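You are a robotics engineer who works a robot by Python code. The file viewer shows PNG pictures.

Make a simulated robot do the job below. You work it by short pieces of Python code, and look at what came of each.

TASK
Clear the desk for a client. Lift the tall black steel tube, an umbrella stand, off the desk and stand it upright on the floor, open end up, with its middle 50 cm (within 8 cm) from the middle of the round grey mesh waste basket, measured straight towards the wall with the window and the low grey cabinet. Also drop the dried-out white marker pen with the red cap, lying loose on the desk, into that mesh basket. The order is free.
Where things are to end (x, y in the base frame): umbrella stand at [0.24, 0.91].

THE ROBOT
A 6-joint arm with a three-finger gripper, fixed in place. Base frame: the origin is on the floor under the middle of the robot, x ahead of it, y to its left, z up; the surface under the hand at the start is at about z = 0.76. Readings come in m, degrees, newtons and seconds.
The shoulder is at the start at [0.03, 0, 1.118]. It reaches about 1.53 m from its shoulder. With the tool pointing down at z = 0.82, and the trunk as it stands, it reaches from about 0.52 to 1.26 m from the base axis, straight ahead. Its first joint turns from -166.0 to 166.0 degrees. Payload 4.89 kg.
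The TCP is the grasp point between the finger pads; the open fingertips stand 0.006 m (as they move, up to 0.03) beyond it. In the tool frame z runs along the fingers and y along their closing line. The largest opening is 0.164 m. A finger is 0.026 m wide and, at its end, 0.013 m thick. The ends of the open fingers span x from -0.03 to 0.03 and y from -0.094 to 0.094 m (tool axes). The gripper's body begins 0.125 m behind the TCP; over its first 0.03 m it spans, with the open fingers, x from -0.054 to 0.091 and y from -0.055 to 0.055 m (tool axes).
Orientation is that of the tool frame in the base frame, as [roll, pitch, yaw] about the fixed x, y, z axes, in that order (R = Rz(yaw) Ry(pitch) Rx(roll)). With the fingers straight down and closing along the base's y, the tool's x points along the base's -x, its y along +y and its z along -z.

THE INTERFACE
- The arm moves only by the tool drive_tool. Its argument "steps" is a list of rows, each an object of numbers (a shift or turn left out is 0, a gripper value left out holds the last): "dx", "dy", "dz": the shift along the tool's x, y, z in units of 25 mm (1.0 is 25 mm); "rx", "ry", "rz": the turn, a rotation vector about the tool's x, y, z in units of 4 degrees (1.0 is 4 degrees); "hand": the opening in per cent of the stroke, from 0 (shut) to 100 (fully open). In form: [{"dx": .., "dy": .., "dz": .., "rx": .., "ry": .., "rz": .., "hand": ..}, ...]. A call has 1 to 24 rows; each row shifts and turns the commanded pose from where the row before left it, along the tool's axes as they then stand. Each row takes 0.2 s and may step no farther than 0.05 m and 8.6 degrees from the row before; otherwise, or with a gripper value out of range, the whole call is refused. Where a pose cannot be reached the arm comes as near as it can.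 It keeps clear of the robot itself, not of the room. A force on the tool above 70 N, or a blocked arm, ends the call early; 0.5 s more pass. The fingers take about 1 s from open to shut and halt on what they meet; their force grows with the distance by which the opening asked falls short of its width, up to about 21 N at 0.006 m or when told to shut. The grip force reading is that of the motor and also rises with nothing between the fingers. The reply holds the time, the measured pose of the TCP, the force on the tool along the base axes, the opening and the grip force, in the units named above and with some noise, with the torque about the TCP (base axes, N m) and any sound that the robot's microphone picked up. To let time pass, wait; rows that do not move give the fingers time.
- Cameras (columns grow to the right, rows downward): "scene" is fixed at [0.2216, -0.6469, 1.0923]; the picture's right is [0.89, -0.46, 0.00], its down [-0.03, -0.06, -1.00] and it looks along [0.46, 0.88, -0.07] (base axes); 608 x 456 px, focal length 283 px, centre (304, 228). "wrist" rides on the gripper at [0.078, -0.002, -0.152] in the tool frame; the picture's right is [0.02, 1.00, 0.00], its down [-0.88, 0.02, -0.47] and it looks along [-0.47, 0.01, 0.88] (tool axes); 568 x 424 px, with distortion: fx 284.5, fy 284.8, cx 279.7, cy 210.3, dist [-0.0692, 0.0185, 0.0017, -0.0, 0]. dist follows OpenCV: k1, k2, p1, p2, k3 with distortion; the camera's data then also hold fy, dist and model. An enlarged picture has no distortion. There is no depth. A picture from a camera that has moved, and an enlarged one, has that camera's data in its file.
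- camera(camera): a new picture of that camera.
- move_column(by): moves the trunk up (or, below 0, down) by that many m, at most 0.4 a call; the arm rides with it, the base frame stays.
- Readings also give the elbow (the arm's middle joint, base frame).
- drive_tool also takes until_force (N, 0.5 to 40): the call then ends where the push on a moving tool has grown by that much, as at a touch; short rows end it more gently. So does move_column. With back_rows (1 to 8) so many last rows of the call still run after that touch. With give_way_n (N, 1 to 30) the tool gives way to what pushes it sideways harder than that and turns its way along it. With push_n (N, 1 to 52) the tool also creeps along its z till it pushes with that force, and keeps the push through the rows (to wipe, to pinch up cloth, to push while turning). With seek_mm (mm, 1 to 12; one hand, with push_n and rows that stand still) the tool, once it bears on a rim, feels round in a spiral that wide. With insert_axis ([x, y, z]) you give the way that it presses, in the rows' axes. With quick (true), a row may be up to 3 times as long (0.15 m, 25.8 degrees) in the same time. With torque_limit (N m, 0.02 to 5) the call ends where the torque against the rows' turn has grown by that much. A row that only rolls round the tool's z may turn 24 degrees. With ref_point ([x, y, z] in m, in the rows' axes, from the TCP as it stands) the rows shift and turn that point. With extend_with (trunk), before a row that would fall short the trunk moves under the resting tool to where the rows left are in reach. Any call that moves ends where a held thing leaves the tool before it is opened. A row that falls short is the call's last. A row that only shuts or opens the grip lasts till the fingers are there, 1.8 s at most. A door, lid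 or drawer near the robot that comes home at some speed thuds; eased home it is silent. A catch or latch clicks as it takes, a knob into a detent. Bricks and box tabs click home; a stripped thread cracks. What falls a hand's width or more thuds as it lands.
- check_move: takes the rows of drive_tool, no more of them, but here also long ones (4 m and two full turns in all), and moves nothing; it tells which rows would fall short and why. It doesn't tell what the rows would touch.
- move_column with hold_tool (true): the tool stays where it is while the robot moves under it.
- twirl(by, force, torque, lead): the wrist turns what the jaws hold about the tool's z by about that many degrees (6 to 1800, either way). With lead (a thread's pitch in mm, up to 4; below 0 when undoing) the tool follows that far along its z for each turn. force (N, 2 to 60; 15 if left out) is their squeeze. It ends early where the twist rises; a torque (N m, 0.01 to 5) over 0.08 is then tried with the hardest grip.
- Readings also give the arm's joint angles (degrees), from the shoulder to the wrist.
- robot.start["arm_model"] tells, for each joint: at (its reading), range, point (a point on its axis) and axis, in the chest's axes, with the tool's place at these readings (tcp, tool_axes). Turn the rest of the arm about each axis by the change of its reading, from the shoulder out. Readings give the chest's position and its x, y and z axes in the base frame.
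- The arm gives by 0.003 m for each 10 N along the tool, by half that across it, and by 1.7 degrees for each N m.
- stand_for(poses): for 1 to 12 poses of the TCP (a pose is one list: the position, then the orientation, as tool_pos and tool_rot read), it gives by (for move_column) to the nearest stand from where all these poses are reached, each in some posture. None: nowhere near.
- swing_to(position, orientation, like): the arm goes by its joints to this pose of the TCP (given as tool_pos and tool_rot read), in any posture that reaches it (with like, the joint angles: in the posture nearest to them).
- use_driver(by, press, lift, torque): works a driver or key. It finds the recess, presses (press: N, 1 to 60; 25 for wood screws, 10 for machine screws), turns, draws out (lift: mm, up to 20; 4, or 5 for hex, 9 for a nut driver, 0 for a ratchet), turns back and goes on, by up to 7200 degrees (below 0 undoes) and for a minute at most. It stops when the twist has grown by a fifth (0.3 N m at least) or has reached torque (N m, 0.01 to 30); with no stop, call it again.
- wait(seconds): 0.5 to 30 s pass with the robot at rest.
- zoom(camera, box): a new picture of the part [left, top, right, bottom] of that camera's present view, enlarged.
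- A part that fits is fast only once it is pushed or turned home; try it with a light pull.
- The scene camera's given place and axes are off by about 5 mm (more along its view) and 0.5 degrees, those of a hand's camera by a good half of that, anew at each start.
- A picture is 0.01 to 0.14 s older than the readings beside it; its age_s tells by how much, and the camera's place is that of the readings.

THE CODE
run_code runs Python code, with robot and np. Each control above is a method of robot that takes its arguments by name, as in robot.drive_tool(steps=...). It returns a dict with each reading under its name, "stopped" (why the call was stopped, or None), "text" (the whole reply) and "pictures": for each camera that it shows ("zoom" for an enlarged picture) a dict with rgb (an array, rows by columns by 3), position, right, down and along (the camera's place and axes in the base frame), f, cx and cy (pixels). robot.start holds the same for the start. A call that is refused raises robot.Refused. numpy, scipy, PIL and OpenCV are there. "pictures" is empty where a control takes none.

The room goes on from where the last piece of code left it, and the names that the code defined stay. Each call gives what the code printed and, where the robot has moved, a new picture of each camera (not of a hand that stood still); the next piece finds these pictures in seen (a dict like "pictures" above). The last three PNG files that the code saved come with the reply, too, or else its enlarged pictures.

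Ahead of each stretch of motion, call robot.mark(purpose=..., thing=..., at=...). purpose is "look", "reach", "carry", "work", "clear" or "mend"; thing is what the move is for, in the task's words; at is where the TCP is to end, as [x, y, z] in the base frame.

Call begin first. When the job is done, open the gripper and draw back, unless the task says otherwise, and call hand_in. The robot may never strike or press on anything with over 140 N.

Request:
begin()

```text
The code runs in /workdir/runs/start0.
time: 0.0
tool_pos: [0.3822, 0.2117, 1.2064]
tool_rot: [-180.0, 0.0, 179.9]
contact_force: [-0.4, 0.5, -0.3]
moment: [0.01, 0.0, 0.0]
gripper_width: 0.1636
grip_force: 0.2
joint angles: [-31.0, -20.7, 0.0, 108.0, 0.0, 90.0, 31.0]
elbow: [-0.1486, -0.1045, 1.6703]
trunk travel left (down, up): [-0.165, 0.225]
chest position: [0.0004, 0.0004, 1.1177]
chest axes: [[1.0, 0.0, 0.0], [0.0, 1.0, 0.0], [0.0, 0.0, 1.0]]
at 0 s; pictures: scene, wrist
```

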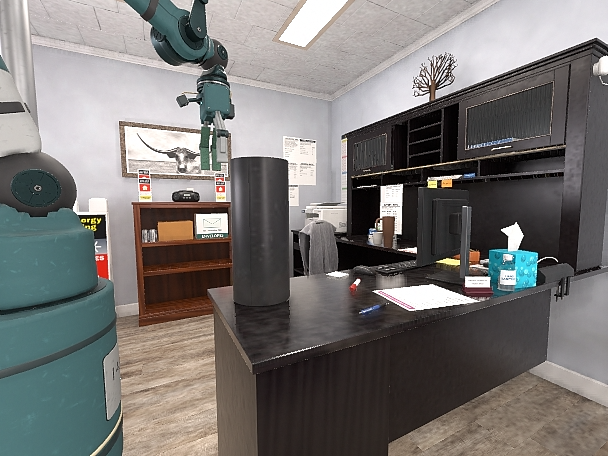

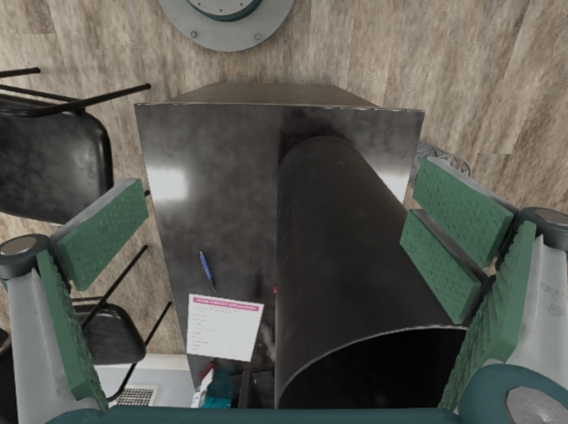

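```python
import json
s=robot.start
for k,v in s.items():
    if k!='pictures': print(k,v)
for k,v in s['pictures'].items():
    print(k,{a:b for a,b in v.items() if a!='rgb'})
from PIL import Image
def save(p,n): Image.fromarray(np.asarray(p['rgb']).astype(np.uint8)).save(n)
z1=robot.zoom(camera='scene',box=[170,120,410,330])['pictures']['zoom'];save(z1,'a.png')
z2=robot.zoom(camera='wrist',box=[0,0,568,424])['pictures']['zoom'];save(z2,'b.png')
z3=robot.zoom(camera='scene',box=[320,255,420,330])['pictures']['zoom'];save(z3,'c.png')
for z in (z1,z2,z3): print({a:b for a,b in z.items() if a!='rgb'},z['rgb'].shape)
```

```text
stopped None
text time: 0.0
tool_pos: [0.3822, 0.2117, 1.2064]
tool_rot: [-180.0, 0.0, 179.9]
contact_force: [-0.4, 0.5, -0.3]
moment: [0.01, 0.0, 0.0]
gripper_width: 0.1636
grip_force: 0.2
joint angles: [-31.0, -20.7, 0.0, 108.0, 0.0, 90.0, 31.0]
elbow: [-0.1486, -0.1045, 1.6703]
trunk travel left (down, up): [-0.165, 0.225]
chest position: [0.0004, 0.0004, 1.1177]
chest axes: [[1.0, 0.0, 0.0], [0.0, 1.0, 0.0], [0.0, 0.0, 1.0]]
time 0.0
tool_pos [0.3822, 0.2117, 1.2064]
tool_rot [-180.0, 0.0, 179.9]
contact_force [-0.4, 0.5, -0.3]
moment [0.01, 0.0, 0.0]
gripper_width 0.1636
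grip_force 0.2
joint angles [-31.0, -20.7, 0.0, 108.0, 0.0, 90.0, 31.0]
elbow [-0.1486, -0.1045, 1.6703]
trunk travel left (down, up) [-0.165, 0.225]
chest position [0.0004, 0.0004, 1.1177]
chest axes [[1.0, 0.0, 0.0], [0.0, 1.0, 0.0], [0.0, 0.0, 1.0]]
arm_model {'at': [-30.99, -20.72, 0.0, 108.03, 0.0, 90.0, 30.99], 'range': [[-164.0, 164.0], [-52.0, 84.0], [0.0, 0.0], [28.0, 167.0], [-164.0, 164.0], [-115.0, 115.0], [-172.0, 172.0]], 'point': [[0.03, 0.0, -0.178], [0.03, 0.0, 0.0], [-0.0239, -0.0324, 0.1663], [-0.1498, -0.108, 0.5545], [0.2963, 0.16, 0.3851], [0.382, 0.2114, 0.3851], [0.382, 0.2114, 0.3201]], 'axis': [[0.0, 0.0, -1.0], [0.0, 0.0, 0.0], [0.0, 0.0, 0.0], [0.0, 0.0, 0.0], [0.8572, 0.5149, 0.0], [-0.5149, 0.8572, 0.0], [0.0, 0.0, -1.0]], 'slides': [False, False, False, False, False, False, False], 'tcp': [0.382, 0.2114, 0.0881], 'tool_axes': [[-1.0, 0.0, 0.0], [0.0, 1.0, 0.0], [0.0, 0.0, -1.0]]}
scene {'position': array([ 0.2216, -0.6469,  1.0923]), 'right': array([ 0.8863, -0.4632,  0.    ]), 'down': array([-0.0326, -0.0624, -0.9975]), 'along': array([ 0.462 ,  0.8841, -0.0704]), 'f': 282.6, 'cx': 304.0, 'cy': 228.0, 'age_s': 0.063}
wrist {'position': array([0.306 , 0.2107, 1.3576]), 'right': array([-2.280e-02,  9.998e-01, -4.000e-04]), 'down': array([0.8811, 0.0204, 0.4725]), 'along': array([ 0.4723,  0.0105, -0.8814]), 'f': 284.5, 'cx': 279.7, 'cy': 210.3, 'fy': 284.8, 'dist': array([-0.0692,  0.0185,  0.0017, -0.    ,  0.    ]), 'model': 'radial', 'age_s': 0.047}
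{'position': array([ 0.2216, -0.6469,  1.0923]), 'right': array([ 0.8863, -0.4632,  0.    ]), 'down': array([-0.0326, -0.0624, -0.9975]), 'along': array([ 0.462 ,  0.8841, -0.0704]), 'f': 613.6, 'cx': 334.4, 'cy': 234.5, 'age_s': 0.063} (456, 608, 3)
{'position': array([0.306 , 0.2107, 1.3576]), 'right': array([-2.280e-02,  9.998e-01, -4.000e-04]), 'down': array([0.8811, 0.0204, 0.4725]), 'along': array([ 0.4723,  0.0105, -0.8814]), 'f': 264.6, 'cx': 279.5, 'cy': 210.3, 'age_s': 0.047} (421, 568, 3)
{'position': array([ 0.2216, -0.6469,  1.0923]), 'right': array([ 0.8863, -0.4632,  0.    ]), 'down': array([-0.0326, -0.0624, -0.9975]), 'along': array([ 0.462 ,  0.8841, -0.0704]), 'f': 1718.1, 'cx': -97.3, 'cy': -164.2, 'age_s': 0.063} (456, 608, 3)
at 0 s; pictures: a.png, b.png, c.png
```

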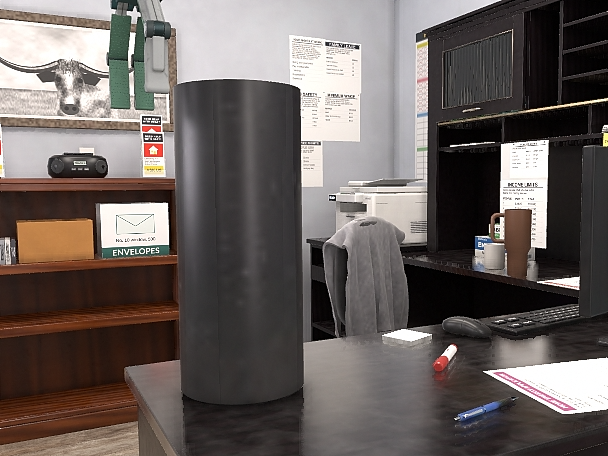

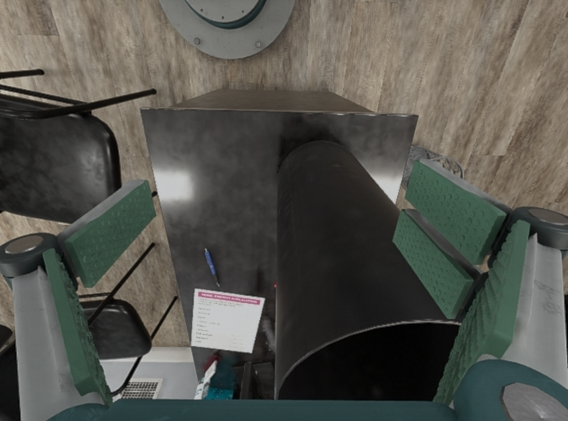

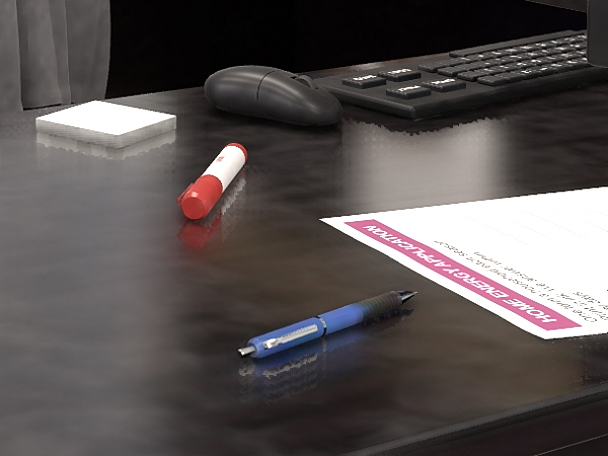

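```python
import cv2
from scipy.spatial.transform import Rotation as Rot
def ray(p,u,v):
    if 'dist' in p:
        K=np.array([[p['f'],0,p['cx']],[0,p['fy'],p['cy']],[0,0,1]])
        x,y=cv2.undistortPoints(np.array([[[u,v]]],float),K,np.array(p['dist'])).ravel()
    else: x,y=(u-p['cx'])/p['f'],(v-p['cy'])/p['f']
    d=np.array(p['right'])*x+np.array(p['down'])*y+np.array(p['along'])
    return np.array(p['position']),d/np.linalg.norm(d)
def onz(p,u,v,z):
    o,d=ray(p,u,v); return o+d*(z-o[2])/d[2]
def proj(p,X):
    X=np.atleast_2d(X)-np.array(p['position'])
    c=np.stack([X@p['right'],X@p['down'],X@p['along']],1)
    if 'dist' in p:
        K=np.array([[p['f'],0,p['cx']],[0,p['fy'],p['cy']],[0,0,1]])
        return cv2.projectPoints(c,np.zeros(3),np.zeros(3),K,np.array(p['dist']))[0].reshape(-1,2)
    return np.stack([p['cx']+p['f']*c[:,0]/c[:,2],p['cy']+p['f']*c[:,1]/c[:,2]],1)
def tri(*rs):
    A=np.zeros((3,3));b=np.zeros(3)
    for o,d in rs:
        M=np.eye(3)-np.outer(d,d);A+=M;b+=M@o
    X=np.linalg.solve(A,b)
    return X,[np.linalg.norm(np.cross(X-o,d)) for o,d in rs]
np.set_printoptions(precision=4,suppress=True)
S0=s['pictures']['scene'];W0=s['pictures']['wrist']
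print('desk corner',tri(ray(S0,252,364),ray(W0,135,104)))
print('desk corner2',tri(ray(S0,207,289),ray(W0,424,111)))
print('pen tip',tri(ray(z3,417,293),ray(W0,215,291)))
print('paper corner',tri(ray(z3,320,219),ray(W0,264,304)))
for uv in [(193,208),(237,152)]: print('marker',onz(z3,*uv,0.77))
zs={}
zs['a']=robot.zoom(camera='wrist',box=[390,120,490,200])['pictures']['zoom'];save(zs['a'],'a.png')
zs['b']=robot.zoom(camera='wrist',box=[260,260,480,424])['pictures']['zoom'];save(zs['b'],'b.png')
zs['c']=robot.zoom(camera='scene',box=[190,130,310,220])['pictures']['zoom'];save(zs['c'],'c.png')
```

```text
desk corner (array([ 0.3898, -0.0818,  0.7609]), [np.float64(0.0021368962840924164), np.float64(0.002136896284092491)])
desk corner2 (array([0.388 , 0.5016, 0.7735]), [np.float64(0.0017427016020537221), np.float64(0.0017427016020537128)])
pen tip (array([0.89  , 0.0392, 0.7713]), [np.float64(0.008585465433640733), np.float64(0.008585465433640667)])
paper corner (array([0.9409, 0.1764, 0.7685]), [np.float64(0.00951778650596276), np.float64(0.009517786505962873)])
marker [0.9019 0.2444 0.77  ]
marker [1.0191 0.3461 0.77  ]
at 0 s; pictures: a.png, b.png, c.png
```

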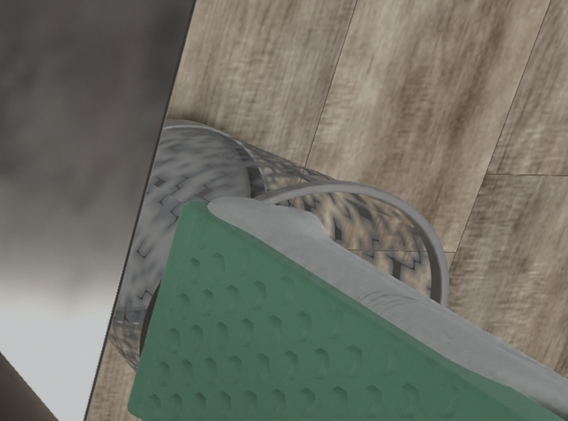

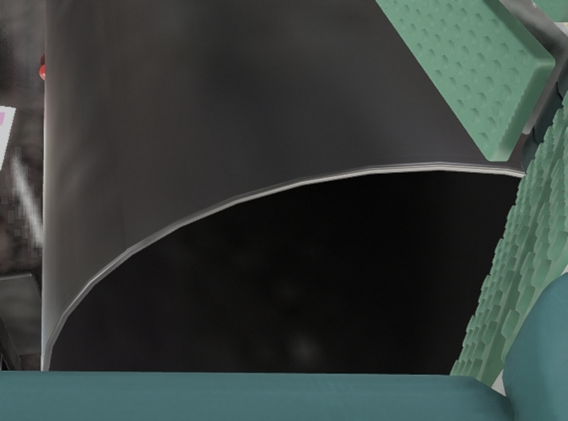

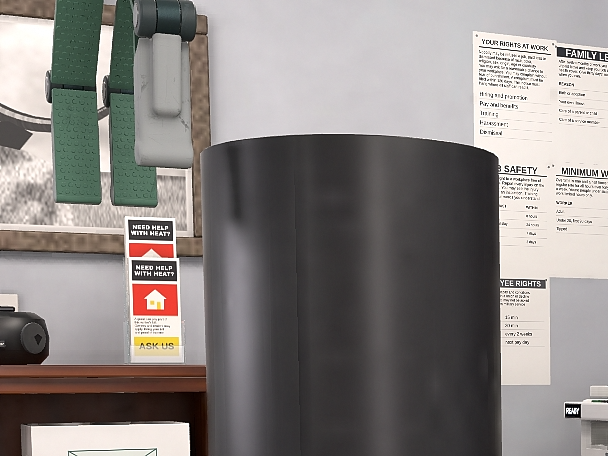

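```python
from scipy.optimize import least_squares
rimW=[(52,340),(62,318),(92,286),(130,251),(180,223),(238,200),(302,182),(372,170),(442,166),(510,171)]
rimS=[(203,151),(230,141),(280,135),(340,133),(400,135),(450,141),(497,153)]
botS=[(182,393),(200,401),(240,405),(275,401),(300,390)]
def linedist(o,d,c):
    n=np.array([-d[1],d[0]]);n/=np.linalg.norm(n); return abs((c-o[:2])@n)
def res(q):
    c=q[:2];r=q[2];h=q[3];out=[]
    th=np.linspace(0,2*np.pi,3000)
    for P,pts,z,sc in [(zs['b'],rimW,h,1),(zs['c'],rimS,h,1),(z1,botS,0.763,1)]:
        C=np.stack([c[0]+r*np.cos(th),c[1]+r*np.sin(th),z+0*th],1)
        for uv in pts:
            o,d=ray(P,*uv); out.append(np.min(np.linalg.norm(np.cross(C-o,d),axis=1)))
    for P,uv in [(zs['c'],(201,155)),(zs['c'],(207,450)),(zs['c'],(499,160)),(zs['c'],(501,450)),(z1,(181,390)),(z1,(304,385)),(zs['b'],(43,300)),(zs['b'],(46,20))]:
        o,d=ray(P,*uv); out.append(linedist(o,d,c)-r)
    return np.array(out)
f=least_squares(res,[0.55,0.32,0.1,1.26],diff_step=1e-3);print(f.x,res(f.x))
for uv in [(165,122),(215,132),(250,160),(262,190),(112,340),(135,368)]: print('bottom',onz(zs['a'],*uv,0.0))
for uv in [(262,200),(300,188),(340,184),(390,198),(430,235),(445,280)]: print('rim',onz(zs['a'],*uv,0.3),onz(zs['a'],*uv,0.35))
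```

```text
[0.5456 0.3088 0.101  1.2494] [ 0.0004  0.0012  0.0019  0.0037  0.0042  0.0044  0.0047  0.005   0.005
  0.0048  0.0021  0.0033  0.0037  0.0042  0.0048  0.0049  0.0059  0.0056
  0.0116  0.0099  0.0081  0.0026 -0.0012 -0.0016  0.0003  0.001  -0.0051
  0.0039 -0.0046 -0.004 ]
bottom [0.6379 0.8955 0.    ]
bottom [0.6464 0.9457 0.    ]
bottom [0.6726 0.9869 0.    ]
bottom [0.7018 1.007  0.    ]
bottom [0.8622 0.899  0.    ]
bottom [0.8928 0.9303 0.    ]
rim [0.6221 0.8333 0.3   ] [0.6071 0.8039 0.35  ]
rim [0.6121 0.8594 0.3   ] [0.5977 0.8287 0.35  ]
rim [0.6083 0.8888 0.3   ] [0.5941 0.8567 0.35  ]
rim [0.6183 0.9302 0.3   ] [0.6035 0.8962 0.35  ]
rim [0.6467 0.9708 0.3   ] [0.6306 0.9348 0.35  ]
rim [0.6828 0.9952 0.3   ] [0.665  0.9581 0.35  ]
at 0 s; pictures: none, as the robot has not moved
```

```python
from scipy.interpolate import PchipInterpolator
from scipy.spatial.transform import Slerp
last=robot.start
def RR(rpy): return Rot.from_euler('xyz',rpy,degrees=True)
def show(r):
    print({k:r[k] for k in ('stopped','time','tool_pos','tool_rot','contact_force','moment','gripper_width','grip_force','joint angles','elbow','chest position') if k in r})
def plan(wps,rot=None,hand=None,step=0.04,n=None,start=None,rot_span=(0,1),hand_span=(0,1),hand0=None,ease=0.25):
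    st=start or last
    p0=np.array(st['tool_pos']);R0=RR(st['tool_rot'])
    P=np.array([p0]+[np.array(w,float) for w in wps])
    if len(P)>2:   # rounded corners: quadratic B-spline on the control polygon
        from scipy.interpolate import BSpline
        k=2;t=np.r_[[0]*k,np.linspace(0,1,len(P)-k+1),[1]*k]
        D=BSpline(t,P,k)(np.linspace(0,1,600))
    else: D=np.linspace(P[0],P[1],600)
    L=np.r_[0,np.cumsum(np.linalg.norm(np.diff(D,axis=0),axis=1))]
    R1=R0 if rot is None else (rot if isinstance(rot,Rot) else RR(rot))
    ang=np.degrees((R0.inv()*R1).magnitude())/(rot_span[1]-rot_span[0])
    if n is None: n=max(2,int(np.ceil(max(L[-1]/step,ang/8)/(1-ease))))
    tt=np.linspace(0,1,1001);v=np.minimum(1,np.minimum(tt,1-tt)/ease+1e-3);c=np.cumsum(v);c=(c-c[0])/(c[-1]-c[0])
    u=np.interp(np.linspace(0,1,n+1),tt,c)
    pos=np.stack([np.interp(u*L[-1],L,D[:,i]) for i in range(3)],1)
    sl=Slerp([0,1],Rot.concatenate([R0,R1]))
    Rs=sl(np.clip((u-rot_span[0])/(rot_span[1]-rot_span[0]),0,1))
    h0=st['gripper_width']/0.164*100 if hand0 is None else hand0
    rows=[]
    for i in range(n):
        d=Rs[i].inv().apply(pos[i+1]-pos[i])/0.025
        w=np.degrees((Rs[i].inv()*Rs[i+1]).as_rotvec())/4
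        row=dict(zip(['dx','dy','dz','rx','ry','rz'],[float(x) for x in np.r_[d,w]]))
        if hand is not None:
            a=np.clip(((i+1)/n-hand_span[0])/(hand_span[1]-hand_span[0]),0,1)
            row['hand']=float(np.clip(h0+(hand-h0)*a,0,100))
        rows.append(row)
    return rows,pos
def run(rows,**kw):
    global last
    for i in range(0,len(rows),24):
        last=robot.drive_tool(steps=rows[i:i+24],**kw)
        if last['stopped']: break
    show(last); return last
rows,pos=plan([[0.382,0.212,1.335],[0.46,0.21,1.335],[0.546,0.208,1.32]],rot=[180,0,180],hand=35,hand_span=(0,0.7))
print(pos); print(robot.check_move(steps=rows)['text'])
print(robot.stand_for(poses=[[0.546,0.208,1.32,180,0,180],[0.546,0.208,1.2,180,0,180],[0.24,0.81,1.26,180,0,180],[0.24,0.81,0.44,180,0,180],[0.96,0.3,0.79,180,0,130],[0.74,0.9,0.45,180,0,180]])['text'])
```

```text
[[0.3822 0.2117 1.2064]
 [0.3822 0.2117 1.2154]
 [0.383  0.2118 1.2422]
 [0.387  0.2117 1.2814]
 [0.3986 0.2115 1.3194]
 [0.4322 0.2107 1.3347]
 [0.472  0.2097 1.3312]
 [0.511  0.2088 1.3258]
 [0.5373 0.2082 1.3215]
 [0.546  0.208  1.32  ]]
every row is in reach
by: None
at 0 s; pictures: scene, wrist
```

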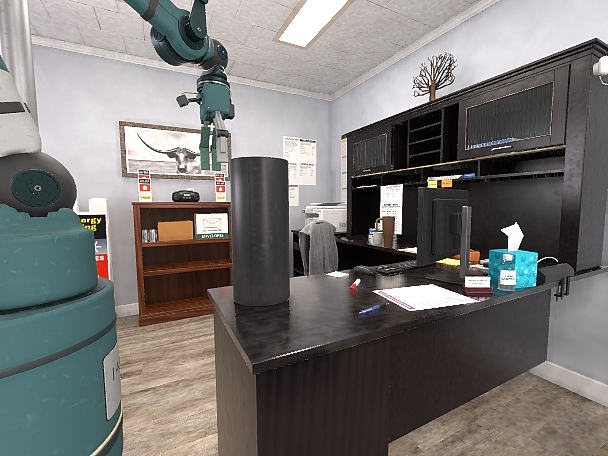

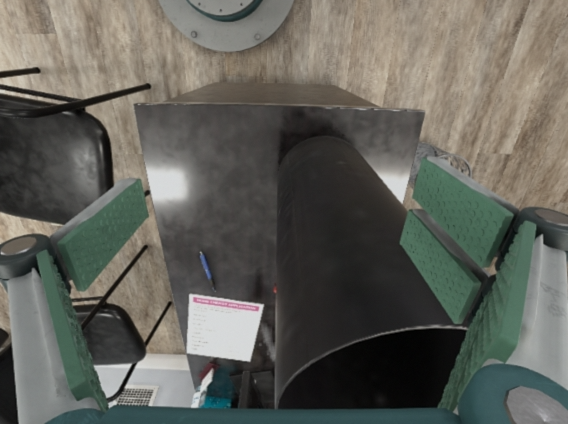

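```python
def chk(p,rpy,st=None):
    st=st or last
    p0=np.array(st['tool_pos']);R0=RR(st['tool_rot'])
    d=R0.inv().apply(np.array(p)-p0)/0.025;w=np.degrees((R0.inv()*RR(rpy)).as_rotvec())/4
    return robot.check_move(steps=[dict(zip(['dx','dy','dz','rx','ry','rz'],[float(x) for x in np.r_[d,w]]))])['text']
for P in [[0.546,0.208,1.32,180,0,180],[0.546,0.208,1.2,180,0,180],[0.24,0.81,1.26,180,0,180],[0.24,0.81,0.44,180,0,180],[0.24,0.81,0.5,180,0,180],[0.24,1.01,0.44,180,0,0],[0.34,0.91,0.44,180,0,-90],[0.96,0.3,0.79,180,0,130],[0.96,0.3,0.79,180,0,-140],[0.74,0.9,0.45,180,0,180],[0.74,0.9,0.55,180,0,180]]:
    print(P,robot.stand_for(poses=[P])['text'],'|',chk(P[:3],P[3:]))
```

```text
[0.546, 0.208, 1.32, 180, 0, 180] by: 0.0 | every row is in reach
[0.546, 0.208, 1.2, 180, 0, 180] by: 0.0 | every row is in reach
[0.24, 0.81, 1.26, 180, 0, 180] by: None | would fall short: row 1 (row 1: the arm would meet the robot's body; short by 0.183 m and 0.0 degrees; no clear posture reaches the last pose from here; with extend_with the robot looks for a place from which the rows are in reach)
[0.24, 0.81, 0.44, 180, 0, 180] by: 0.0 | would fall short: row 1 (row 1: the arm would meet the robot's body; short by 0.565 m and 0.0 degrees; another posture of the arm reaches the last pose; with extend_with the robot looks for a place from which the rows are in reach)
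[0.24, 0.81, 0.5, 180, 0, 180] by: 0.0 | would fall short: row 1 (row 1: the arm would meet the robot's body; short by 0.527 m and 0.0 degrees; another posture of the arm reaches the last pose; with extend_with the robot looks for a place from which the rows are in reach)
[0.24, 1.01, 0.44, 180, 0, 0] by: -0.1 | would fall short: row 1 (row 1: the arm would meet the robot's body; short by 0.708 m and 115.0 degrees; the last pose is in reach with the trunk moved by -0.05 m; with extend_with the robot looks for a place from which the rows are in reach)
[0.34, 0.91, 0.44, 180, 0, -90] by: -0.1 | every row is in reach
[0.96, 0.3, 0.79, 180, 0, 130] by: 0.0 | every row is in reach
[0.96, 0.3, 0.79, 180, 0, -140] by: 0.0 | every row is in reach
[0.74, 0.9, 0.45, 180, 0, 180] by: None | would fall short: row 1 (row 1: joint 2 at its end (1 is at the shoulder); short by 0.084 m and 0.0 degrees; the last pose is in reach with the trunk moved by -0.15 m; with extend_with the robot looks for a place from which the rows are in reach)
[0.74, 0.9, 0.55, 180, 0, 180] by: -0.1 | would fall short: row 1 (row 1: joint 2 at its end (1 is at the shoulder); short by 0.019 m and 0.0 degrees; the last pose is in reach with the trunk moved by -0.05 m; with extend_with the robot looks for a place from which the rows are in reach)
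at 0 s; pictures: scene, wrist
```

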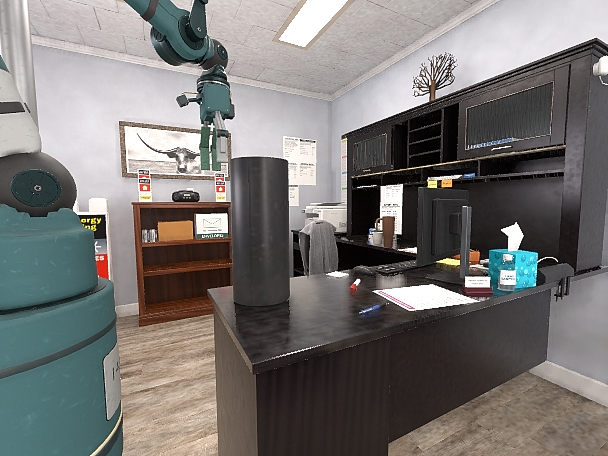

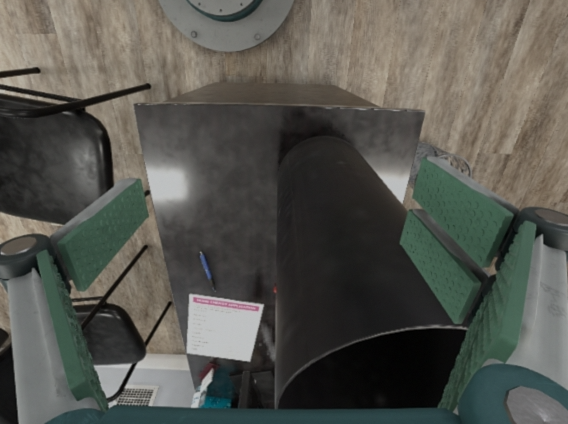

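```python
def chkpath(poses,st=None):
    st=st or last
    p0=np.array(st['tool_pos']);R0=RR(st['tool_rot']);rows=[]
    for P in poses:
        R1=RR(P[3:]);d=R0.inv().apply(np.array(P[:3])-p0)/0.025;w=np.degrees((R0.inv()*R1).as_rotvec())/4
        rows.append(dict(zip(['dx','dy','dz','rx','ry','rz'],[float(x) for x in np.r_[d,w]])));p0=np.array(P[:3]);R0=R1
    return robot.check_move(steps=rows)['text']
def tubepose(cx,cy,z,psi):
    a=np.radians(psi); return [cx+0.1*np.sin(a),cy-0.1*np.cos(a),z,180,0,180+psi]
for psi in (0,20,40,55,75,90):
    ps=[[0.382,0.212,1.33,180,0,180],tubepose(0.546,0.308,1.28,0),tubepose(0.4,0.65,1.28,psi*0.6),tubepose(0.26,0.88,1.15,psi),tubepose(0.24,0.91,0.8,psi),tubepose(0.24,0.91,0.5,psi),tubepose(0.24,0.91,0.42,psi)]
    print(psi,np.array(ps[-1]),chkpath(ps))
for a in (50,60,65,70,75,80,90):
    print(a,chkpath([[0.03+0.85*np.cos(np.radians(a)),0.85*np.sin(np.radians(a)),1.0,180,0,180+a]]))
```

```text
0 [  0.24   0.81   0.42 180.     0.   180.  ] would fall short: row 4, 5, 6, 7 (row 4: the arm would meet the robot's body; short by 0.122 m and 0.0 degrees; another posture of the arm reaches the last pose; with extend_with the robot looks for a place from which the rows are in reach)
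20 [  0.2742   0.816    0.42   180.       0.     200.    ] would fall short: row 4, 5, 6, 7 (row 4: the arm would meet the robot's body; short by 0.13 m and 4.0 degrees; another posture of the arm reaches the last pose; with extend_with the robot looks for a place from which the rows are in reach)
40 [  0.3043   0.8334   0.42   180.       0.     220.    ] would fall short: row 4, 5, 6, 7 (row 4: the arm would meet the robot's body; short by 0.145 m and 8.0 degrees; another posture of the arm reaches the last pose; with extend_with the robot looks for a place from which the rows are in reach)
55 [  0.3219   0.8526   0.42   180.       0.     235.    ] would fall short: row 4, 5, 6, 7 (row 4: the arm would meet the robot's body; short by 0.163 m and 11.0 degrees; another posture of the arm reaches the last pose; with extend_with the robot looks for a place from which the rows are in reach)
75 [  0.3366   0.8841   0.42   180.       0.     255.    ] would fall short: row 4, 5, 6, 7 (row 4: the arm would meet the robot's body; short by 0.193 m and 18.0 degrees; another posture of the arm reaches the last pose; with extend_with the robot looks for a place from which the rows are in reach)
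90 [  0.34   0.91   0.42 180.     0.   270.  ] would fall short: row 4, 5, 6, 7 (row 4: the arm would meet the robot's body; short by 0.218 m and 24.0 degrees; another posture of the arm reaches the last pose; with extend_with the robot looks for a place from which the rows are in reach)
50 every row is in reach
60 every row is in reach
65 would fall short: row 1 (row 1: the arm would meet the robot's body; short by 0.164 m and 18.0 degrees; another posture of the arm reaches the last pose; with extend_with the robot looks for a place from which the rows are in reach)
70 would fall short: row 1 (row 1: the arm would meet the robot's body; short by 0.197 m and 23.0 degrees; another posture of the arm reaches the last pose; with extend_with the robot looks for a place from which the rows are in reach)
75 would fall short: row 1 (row 1: the arm would meet the robot's body; short by 0.22 m and 25.0 degrees; another posture of the arm reaches the last pose; with extend_with the robot looks for a place from which the rows are in reach)
80 would fall short: row 1 (row 1: the arm would meet the robot's body; short by 0.237 m and 28.0 degrees; the last pose is in reach with the trunk moved by 0.05 m; with extend_with the robot looks for a place from which the rows are in reach)
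90 would fall short: row 1 (row 1: the arm would meet the robot's body; short by 0.317 m and 38.0 degrees; no clear posture reaches the last pose from here; it does with the tool turned by [-11.0, 11.0, 0.0] degrees about the base axes; with extend_with the robot looks for a place from which the rows are in reach)
at 0 s; pictures: scene, wrist
```

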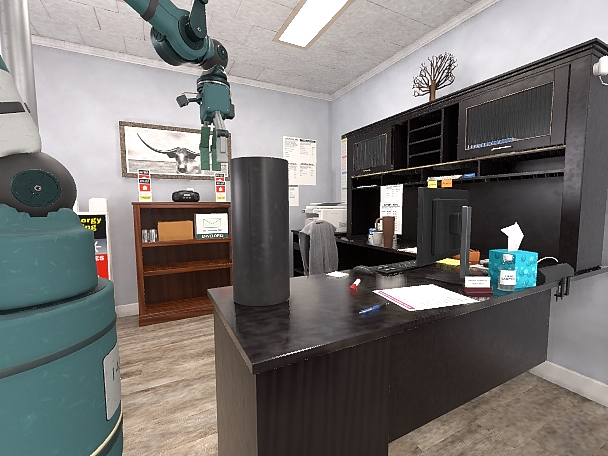

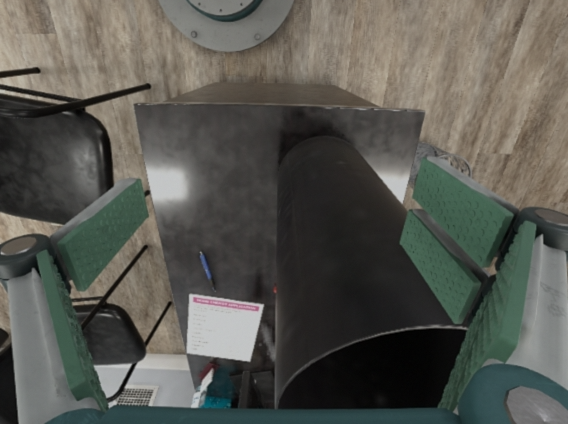

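```python
import re
for z in (1.28,1.1,0.95,0.8,0.65,0.5,0.42):
    line=[]
    for r in (0.6,0.7,0.8,0.9,1.0,1.1):
        az=list(range(40,98,3))
        ps=[[0.03+r*np.cos(np.radians(a)),r*np.sin(np.radians(a)),z,180,0,180+a-20] for a in az]
        t=chkpath(ps)
        m=re.search(r'short: row (\d+)',t)
        why=re.search(r'\(row \d+: ([^;]*)',t)
        line.append((r,az[int(m.group(1))-1] if m else None,why.group(1)[:14] if why else ''))
    print(z,line)
zz=robot.zoom(camera='scene',box=[0,0,260,260])['pictures']['zoom'];save(zz,'a.png')
```

```text
1.28 [(0.6, 70, 'the arm would '), (0.7, 67, 'the arm would '), (0.8, 64, 'the arm would '), (0.9, 61, 'the arm would '), (1.0, 88, 'the arm would '), (1.1, 88, 'the arm would ')]
1.1 [(0.6, 79, 'the arm would '), (0.7, 67, 'the arm would '), (0.8, 61, 'the arm would '), (0.9, 76, 'the arm would '), (1.0, 88, 'the arm would '), (1.1, 88, 'the arm would ')]
0.95 [(0.6, 61, 'the arm would '), (0.7, 61, 'the arm would '), (0.8, 76, 'the arm would '), (0.9, 88, 'the arm would '), (1.0, 88, 'the arm would '), (1.1, 88, 'the arm would ')]
0.8 [(0.6, 82, 'the arm would '), (0.7, 88, 'the arm would '), (0.8, 88, 'the arm would '), (0.9, 88, 'the arm would '), (1.0, 88, 'the arm would '), (1.1, 88, 'the arm would ')]
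0.65 [(0.6, 40, 'joint 3 at its'), (0.7, 88, 'the arm would '), (0.8, 88, 'the arm would '), (0.9, 88, 'the arm would '), (1.0, 88, 'the arm would '), (1.1, 88, 'the arm would ')]
0.5 [(0.6, 40, 'joint 3 at its'), (0.7, 40, 'joint 3 at its'), (0.8, 88, 'the arm would '), (0.9, 88, 'the arm would '), (1.0, 88, 'the arm would '), (1.1, 40, 'joint 2 at its')]
0.42 [(0.6, 40, 'joint 3 at its'), (0.7, 40, 'joint 3 at its'), (0.8, 40, 'joint 3 at its'), (0.9, 88, 'the arm would '), (1.0, 40, 'joint 2 at its'), (1.1, 40, 'joint 2 at its')]
at 0 s; pictures: scene, wrist, a.png
```

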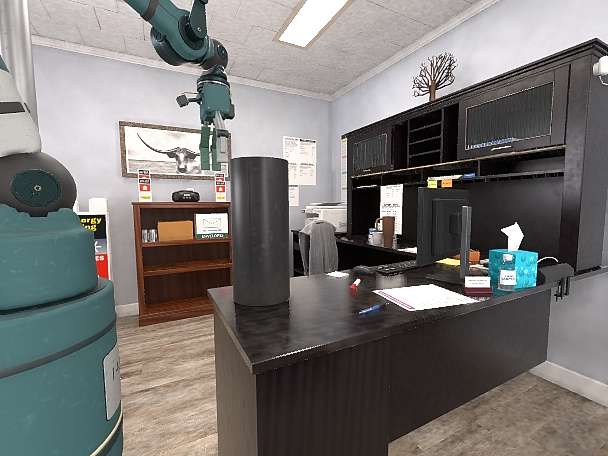

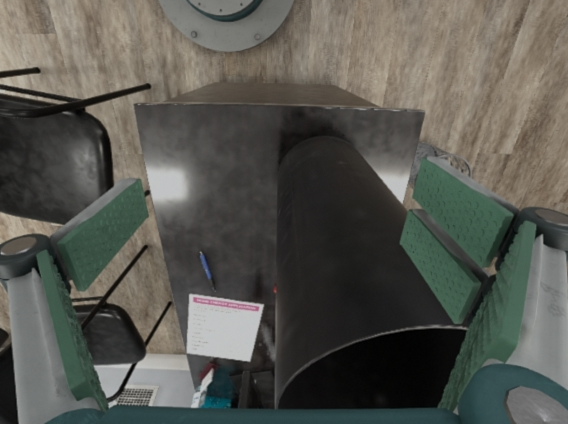

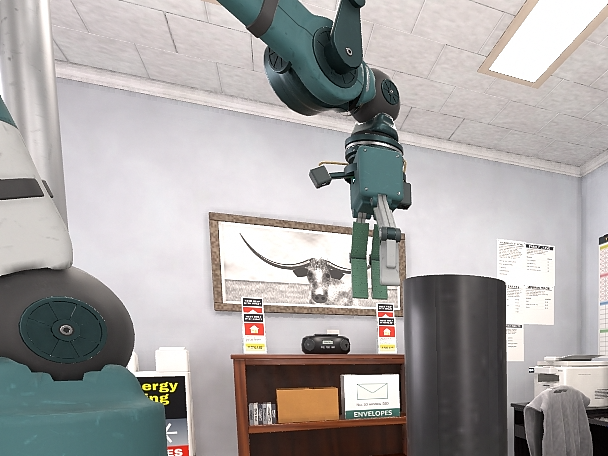

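```python
print(chkpath([[0.382,0.212,1.33,180,0,180],[0.546,0.208,1.27,180,0,180],[0.58,0.6,1.27,180,0,200],[0.56,0.76,1.15,180,0,210],[0.48,0.83,0.95,180,0,222],[0.33,0.85,0.7,180,0,235],[0.322,0.853,0.43,180,0,235]]))
robot.mark(purpose='reach',thing='umbrella stand',at=[0.546,0.208,1.205])
rows,pos=plan([[0.382,0.212,1.335],[0.46,0.21,1.335],[0.546,0.208,1.315]],rot=[180,0,180],hand=35,hand_span=(0,0.7))
r=run(rows)
```

```text
every row is in reach
{'stopped': None, 'time': 2.4, 'tool_pos': [0.5475, 0.2064, 1.3151], 'tool_rot': [179.8, -0.3, -179.9], 'contact_force': [0.8, 0.6, 0.0], 'moment': [-0.04, 0.0, 0.0], 'gripper_width': 0.0566, 'grip_force': 0.0, 'joint angles': [-21.7, -7.9, 0.0, 99.8, 0.3, 90.2, 21.7], 'elbow': [-0.0466, -0.0283, 1.7031], 'chest position': [0.0005, 0.0004, 1.1177]}
at 2 s; pictures: scene, wrist
```

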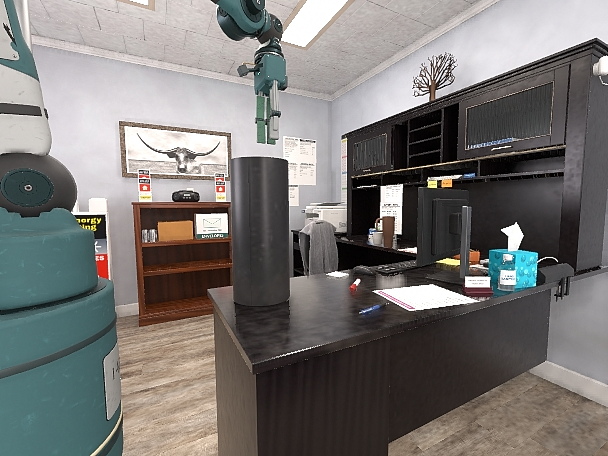

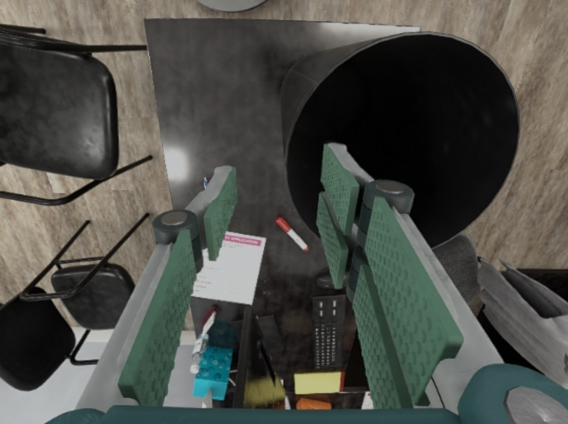

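```python
W1=seen['wrist'];S1=seen['scene']
za=robot.zoom(camera='wrist',box=[240,20,560,260])['pictures']['zoom']
def saveg(p,n,g=0.55): Image.fromarray((255*(np.asarray(p['rgb'])/255.)**g).astype(np.uint8)).save(n)
saveg(za,'a.png')
zm=robot.zoom(camera='wrist',box=[250,200,340,268])['pictures']['zoom'];save(zm,'b.png')
zg=robot.zoom(camera='scene',box=[200,80,330,180])['pictures']['zoom'];save(zg,'c.png')
```

```text
at 2 s; pictures: a.png, b.png, c.png
```

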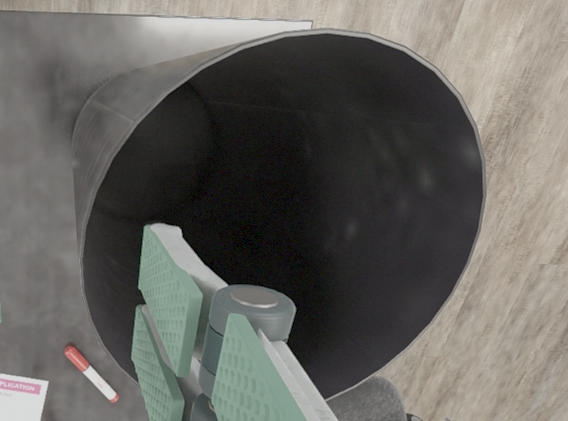

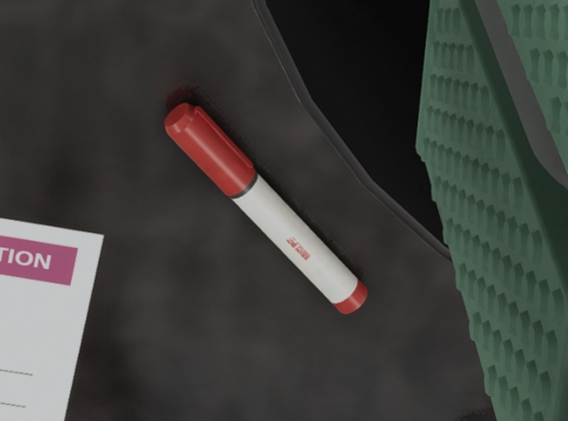

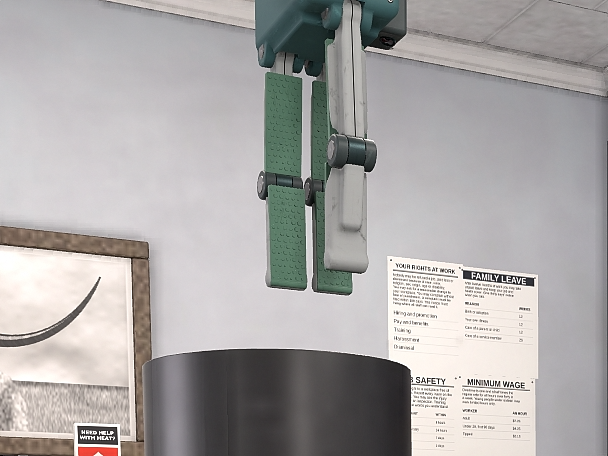

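```python
rimA=[(326,31),(372,36),(414,54),(447,82),(471,118),(483,165),(484,190),(478,240),(455,288),(420,335),(375,374),(278,38),(231,54),(187,79),(137,123),(110,162),(91,210),(82,260),(88,308),(107,350)]
def res(q):
    out=[]
    for P,pts in [(za,rimA),(zs['b'],rimW)]:
        for uv in pts: out.append(np.linalg.norm(onz(P,*uv,q[3])[:2]-q[:2])-q[2])
    return np.array(out)
f=least_squares(res,[0.55,0.31,0.1,1.25]);print(f.x,res(f.x))
tube=f.x
for uv in [(80,112),(97,90),(73,140)]: 
    X=onz(za,*uv,0.76);print(X,np.linalg.norm(X[:2]-tube[:2]))
print('marker',onz(zm,176,115,0.77),onz(zm,356,304,0.77))
print(tri(ray(zm,178,118),ray(z3,193,208)),tri(ray(zm,356,304),ray(z3,237,152)),tri(ray(zm,103,235),ray(z3,320,219)))
# height of the finger tip, pad top and rim from the scene view
def ony(p,u,v,y):
    o,d=ray(p,u,v); return o+d*(y-o[1])/d[1]
for uv in [(290,290),(288,190),(283,75)]: print(ony(zg,*uv,0.2064+0.0283))
print(ony(zg,320,351,0.208))
```

```text
[0.5457 0.3115 0.0981 1.2406] [ 0.0002  0.0005  0.0003  0.      0.0001 -0.0003 -0.0003  0.0008 -0.0003
 -0.0004 -0.     -0.0004 -0.0005 -0.0004  0.0002  0.0002 -0.0004  0.0002
  0.0001  0.0002  0.0001  0.0004 -0.0007  0.0003  0.0001 -0.0003 -0.0002
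 -0.      0.0002  0.0003]
[0.4986 0.2202 0.76  ] 0.10268933522240833
[0.4715 0.2422 0.76  ] 0.10154958848009418
[0.5342 0.2115 0.76  ] 0.10059492056315868
marker [0.8661 0.2101 0.77  ] [0.9695 0.2993 0.77  ]
(array([0.8675, 0.2083, 0.7813]), [np.float64(0.0061005805073854405), np.float64(0.006100580507385586)]) (array([0.9683, 0.2942, 0.7841]), [np.float64(0.008164608442046447), np.float64(0.008164608442046419)]) (array([0.9383, 0.1733, 0.7728]), [np.float64(0.007541653495239958), np.float64(0.00754165349524011)])
[0.5299 0.2347 1.2988]
[0.5292 0.2347 1.3674]
[0.5264 0.2347 1.4451]
[0.5419 0.208  1.2532]
at 2 s; pictures: none, as the robot has not moved
```

```python
robot.mark(purpose='reach',thing='umbrella stand',at=[0.5457,0.214,1.203])
rows,pos=plan([[0.5457,0.214,1.203]],rot=[180,0,180],hand=22,step=0.025)
r=run(rows+[{'hand':0}])
print(r['text'])
```

```text
{'stopped': None, 'time': 4.9, 'tool_pos': [0.5456, 0.2171, 1.2017], 'tool_rot': [179.9, 0.2, -179.9], 'contact_force': [0.9, 4.2, 0.3], 'moment': [0.08, 0.03, -0.01], 'gripper_width': 0.0073, 'grip_force': 20.8, 'joint angles': [-22.9, -4.7, 0.0, 112.6, -0.1, 89.9, 22.8], 'elbow': [-0.0125, -0.0206, 1.7106], 'chest position': [0.0004, 0.0006, 1.1176]}
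time: 4.9
tool_pos: [0.5456, 0.2171, 1.2017]
tool_rot: [179.9, 0.2, -179.9]
contact_force: [0.9, 4.2, 0.3]
moment: [0.08, 0.03, -0.01]
gripper_width: 0.0073
grip_force: 20.8
joint angles: [-22.9, -4.7, 0.0, 112.6, -0.1, 89.9, 22.8]
elbow: [-0.0125, -0.0206, 1.7106]
joints allow a turn about the tool's z of: [150.0, -190.0]
trunk travel left (down, up): [-0.165, 0.225]
chest position: [0.0004, 0.0006, 1.1176]
chest axes: [[1.0, 0.0, 0.0], [0.0, 1.0, -0.0002], [0.0, 0.0002, 1.0]]
at 5 s; pictures: scene, wrist
```

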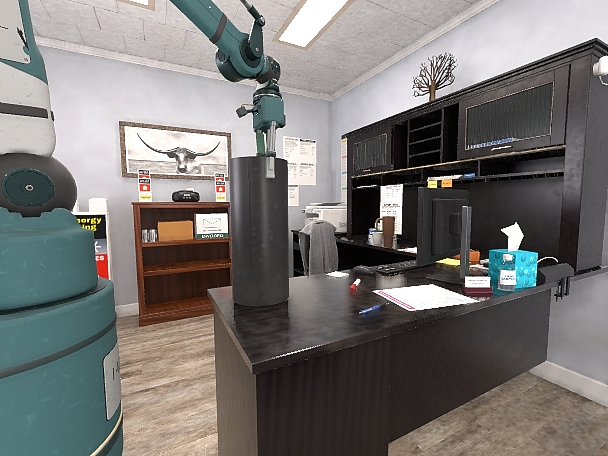

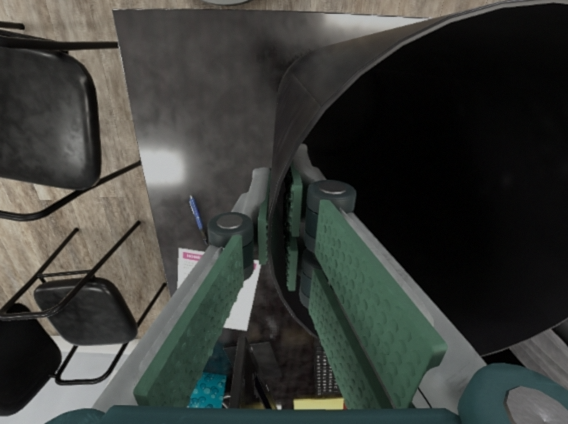

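```python
W2=seen['wrist'];grip0=last
robot.mark(purpose='carry',thing='umbrella stand',at=[0.32,0.855,0.443])
rows,pos=plan([[0.5457,0.217,1.262]],step=0.015)
r=run(rows)
zt=robot.zoom(camera='scene',box=[170,100,410,330])['pictures']['zoom'];save(zt,'a.png')
```

```text
{'stopped': None, 'time': 6.6, 'tool_pos': [0.5446, 0.2142, 1.2625], 'tool_rot': [-179.5, -0.1, -179.9], 'contact_force': [-1.4, -3.4, 1.0], 'moment': [-0.14, 0.0, 0.08], 'gripper_width': 0.0072, 'grip_force': 20.7, 'joint angles': [-22.8, -6.7, 0.0, 105.6, -0.3, 90.1, 22.6], 'elbow': [-0.0312, -0.0247, 1.7053], 'chest position': [0.0004, 0.0003, 1.1177]}
at 7 s; pictures: scene, wrist, a.png
```

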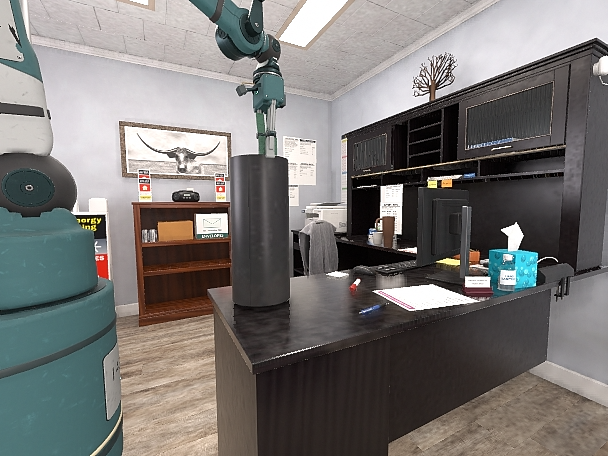

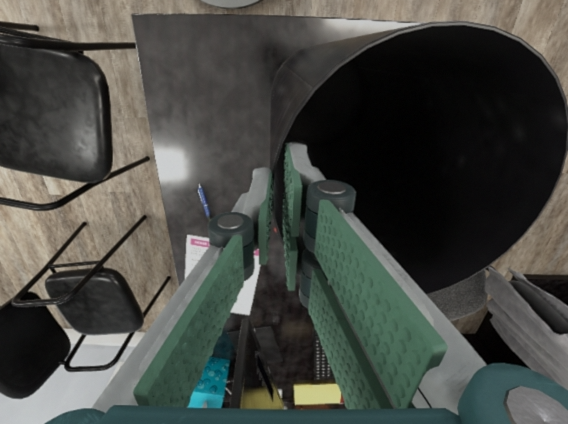

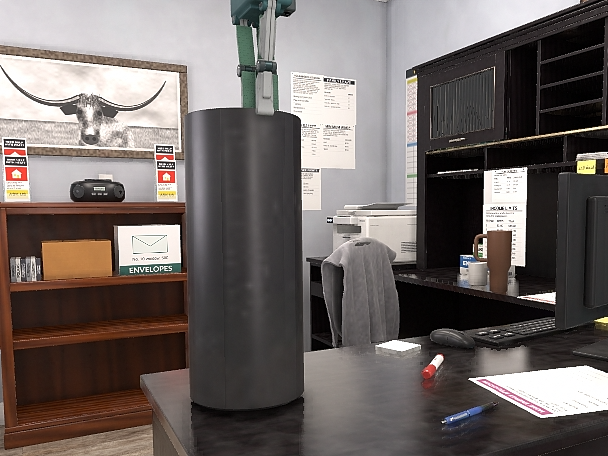

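```python
print(r['text'])
W3=seen['wrist']
w=robot.wait(seconds=0.5);print(w['text']);last=w
za3=robot.zoom(camera='wrist',box=[200,10,568,300])['pictures']['zoom'];saveg(za3,'a.png')
zb=robot.zoom(camera='scene',box=[215,270,305,330])['pictures']['zoom'];saveg(zb,'b.png')
zc=robot.zoom(camera='scene',box=[220,105,310,175])['pictures']['zoom'];save(zc,'c.png')
```

```text
time: 6.6
tool_pos: [0.5446, 0.2142, 1.2625]
tool_rot: [-179.5, -0.1, -179.9]
contact_force: [-1.4, -3.4, 1.0]
moment: [-0.14, 0.0, 0.08]
gripper_width: 0.0072
grip_force: 20.7
joint angles: [-22.8, -6.7, 0.0, 105.6, -0.3, 90.1, 22.6]
elbow: [-0.0312, -0.0247, 1.7053]
joints allow a turn about the tool's z of: [150.0, -190.0]
trunk travel left (down, up): [-0.165, 0.225]
chest position: [0.0004, 0.0003, 1.1177]
chest axes: [[1.0, 0.0, 0.0], [0.0, 1.0, 0.0001], [0.0, -0.0001, 1.0]]
time: 7.1
tool_pos: [0.5445, 0.2141, 1.2625]
tool_rot: [-179.5, 0.0, -179.8]
contact_force: [-1.1, -3.7, 0.1]
mean force: [-1.31, -2.91, 0.5]
moment: [-0.1, 0.04, 0.11]
gripper_width: 0.0072
grip_force: 20.7
joint angles: [-22.8, -6.7, 0.0, 105.6, -0.4, 90.1, 22.6]
elbow: [-0.0312, -0.0247, 1.7053]
trunk travel left (down, up): [-0.165, 0.225]
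chest position: [0.0003, 0.0003, 1.1177]
chest axes: [[1.0, 0.0, 0.0001], [0.0, 1.0, 0.0001], [-0.0001, -0.0001, 1.0]]
at 7 s; pictures: scene, wrist, a.png, b.png, c.png
```

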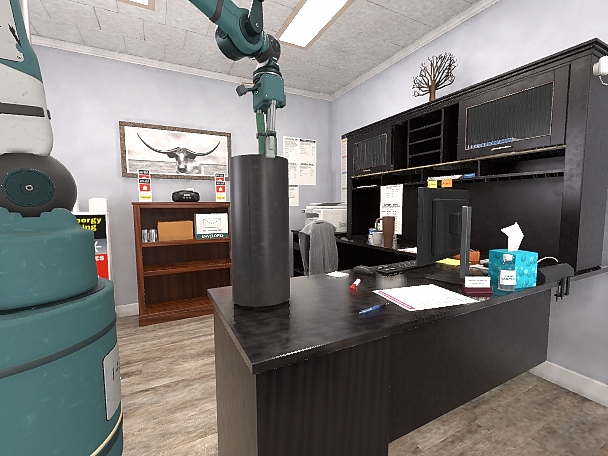

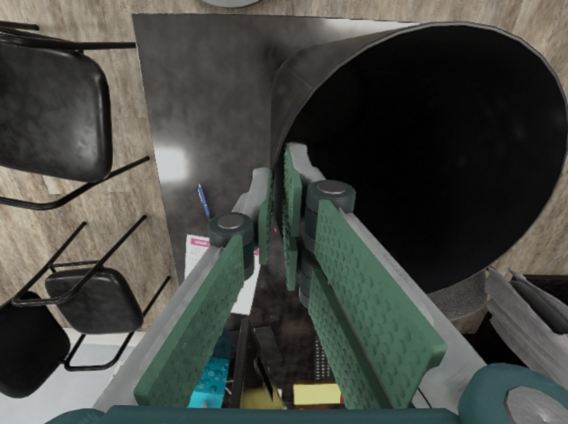

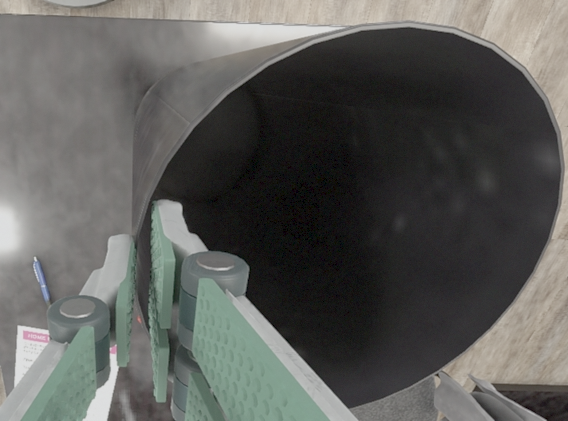

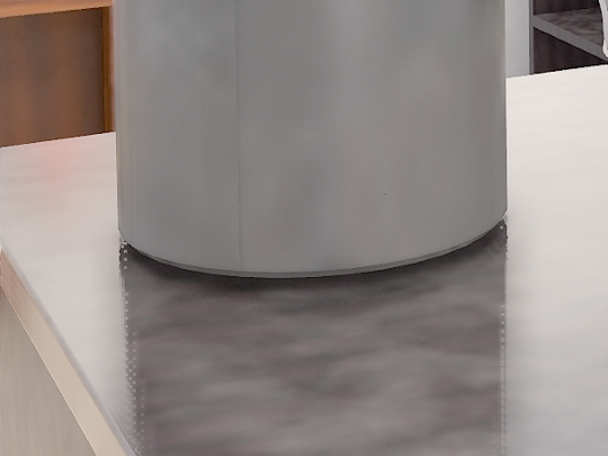

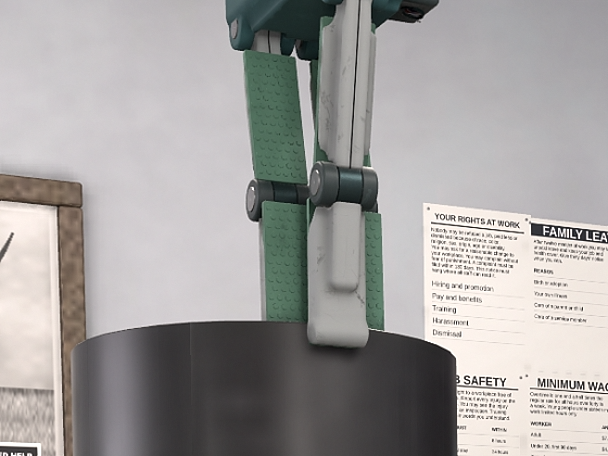

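```python
def circ(c,ax,r,n=2000):
    ax=ax/np.linalg.norm(ax);e1=np.cross(ax,[0,1,0]);e1/=np.linalg.norm(e1);e2=np.cross(ax,e1)
    th=np.linspace(0,2*np.pi,n);return c+r*(np.outer(np.cos(th),e1)+np.outer(np.sin(th),e2))
def fit_tube(P,rim,bot,x0,H=0.48,rr=0.0981,rb=0.1015):
    def res(q):
        ax=np.array([q[3],q[4],1.]);ax/=np.linalg.norm(ax);out=[]
        for pts,c,r_ in [(rim,q[:3],rr),(bot,q[:3]-H*ax,rb)]:
            for uv in pts:
                o,d=ray(P,*uv);X=o+d*((c-o)@ax)/(d@ax);out.append(np.linalg.norm(X-c)-r_)
        return np.array(out)
    f=least_squares(res,x0);return f.x,f.fun
rim3=[(409,24),(453,28),(492,43),(524,68),(547,101),(560,143),(561,189),(551,238),(529,288),(494,331),(451,367),(361,30),(312,43),(268,63),(226,93),(192,129),(166,168),(146,211)]
print(fit_tube(za3,rim3,[(134,120),(140,101),(152,85)],[0.546,0.31,1.243,0,0]))
for uv in [(120,236),(170,266),(240,276),(300,277),(380,269),(450,251),(505,215)]:
    X=onz(zb,*uv,0.772);print(X,np.linalg.norm(X[:2]-tube[:2]))
for uv in botS:
    X=onz(z1,*uv,0.772);print(X,np.linalg.norm(X[:2]-tube[:2]))
def crop(p,box,k=6): return np.asarray(Image.fromarray(np.asarray(p['rgb']).astype(np.uint8)).crop(box).resize(((box[2]-box[0])*k,(box[3]-box[1])*k),Image.BICUBIC))
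Image.fromarray((255*(np.hstack([crop(W2,(230,130,340,310),4),crop(W3,(230,130,340,310),4)])/255.)**0.6).astype(np.uint8)).save('a.png')
zf=robot.zoom(camera='wrist',box=[200,135,380,300])['pictures']['zoom'];saveg(zf,'b.png')
```

```text
(array([0.543 , 0.3075, 1.2459, 0.0105, 0.0335]), array([ 0.0002,  0.0007,  0.0006,  0.0003, -0.0002, -0.0009, -0.0013,
       -0.0008,  0.0008,  0.0007,  0.0004, -0.0004, -0.    ,  0.0005,
        0.0005, -0.0001, -0.0006, -0.0005, -0.0009,  0.0008,  0.0001]))
[0.4458 0.3125 0.772 ] 0.09989642395520999
[0.4567 0.2567 0.772 ] 0.10450839363472054
[0.4828 0.2273 0.772 ] 0.10506498410250309
[0.5079 0.2127 0.772 ] 0.10580544450175719
[0.5459 0.2053 0.772 ] 0.10616304058007922
[0.5862 0.2135 0.772 ] 0.10597378727307037
[0.6341 0.2522 0.772 ] 0.10642672219956148
[0.4495 0.3129 0.772 ] 0.09622042239303813
[0.4648 0.2627 0.772 ] 0.0944315533900303
[0.5133 0.2175 0.772 ] 0.09937941709040798
[0.5666 0.2096 0.772 ] 0.10401483912422291
[0.622  0.2394 0.772 ] 0.10498751883821764
at 7 s; pictures: a.png, b.png
```

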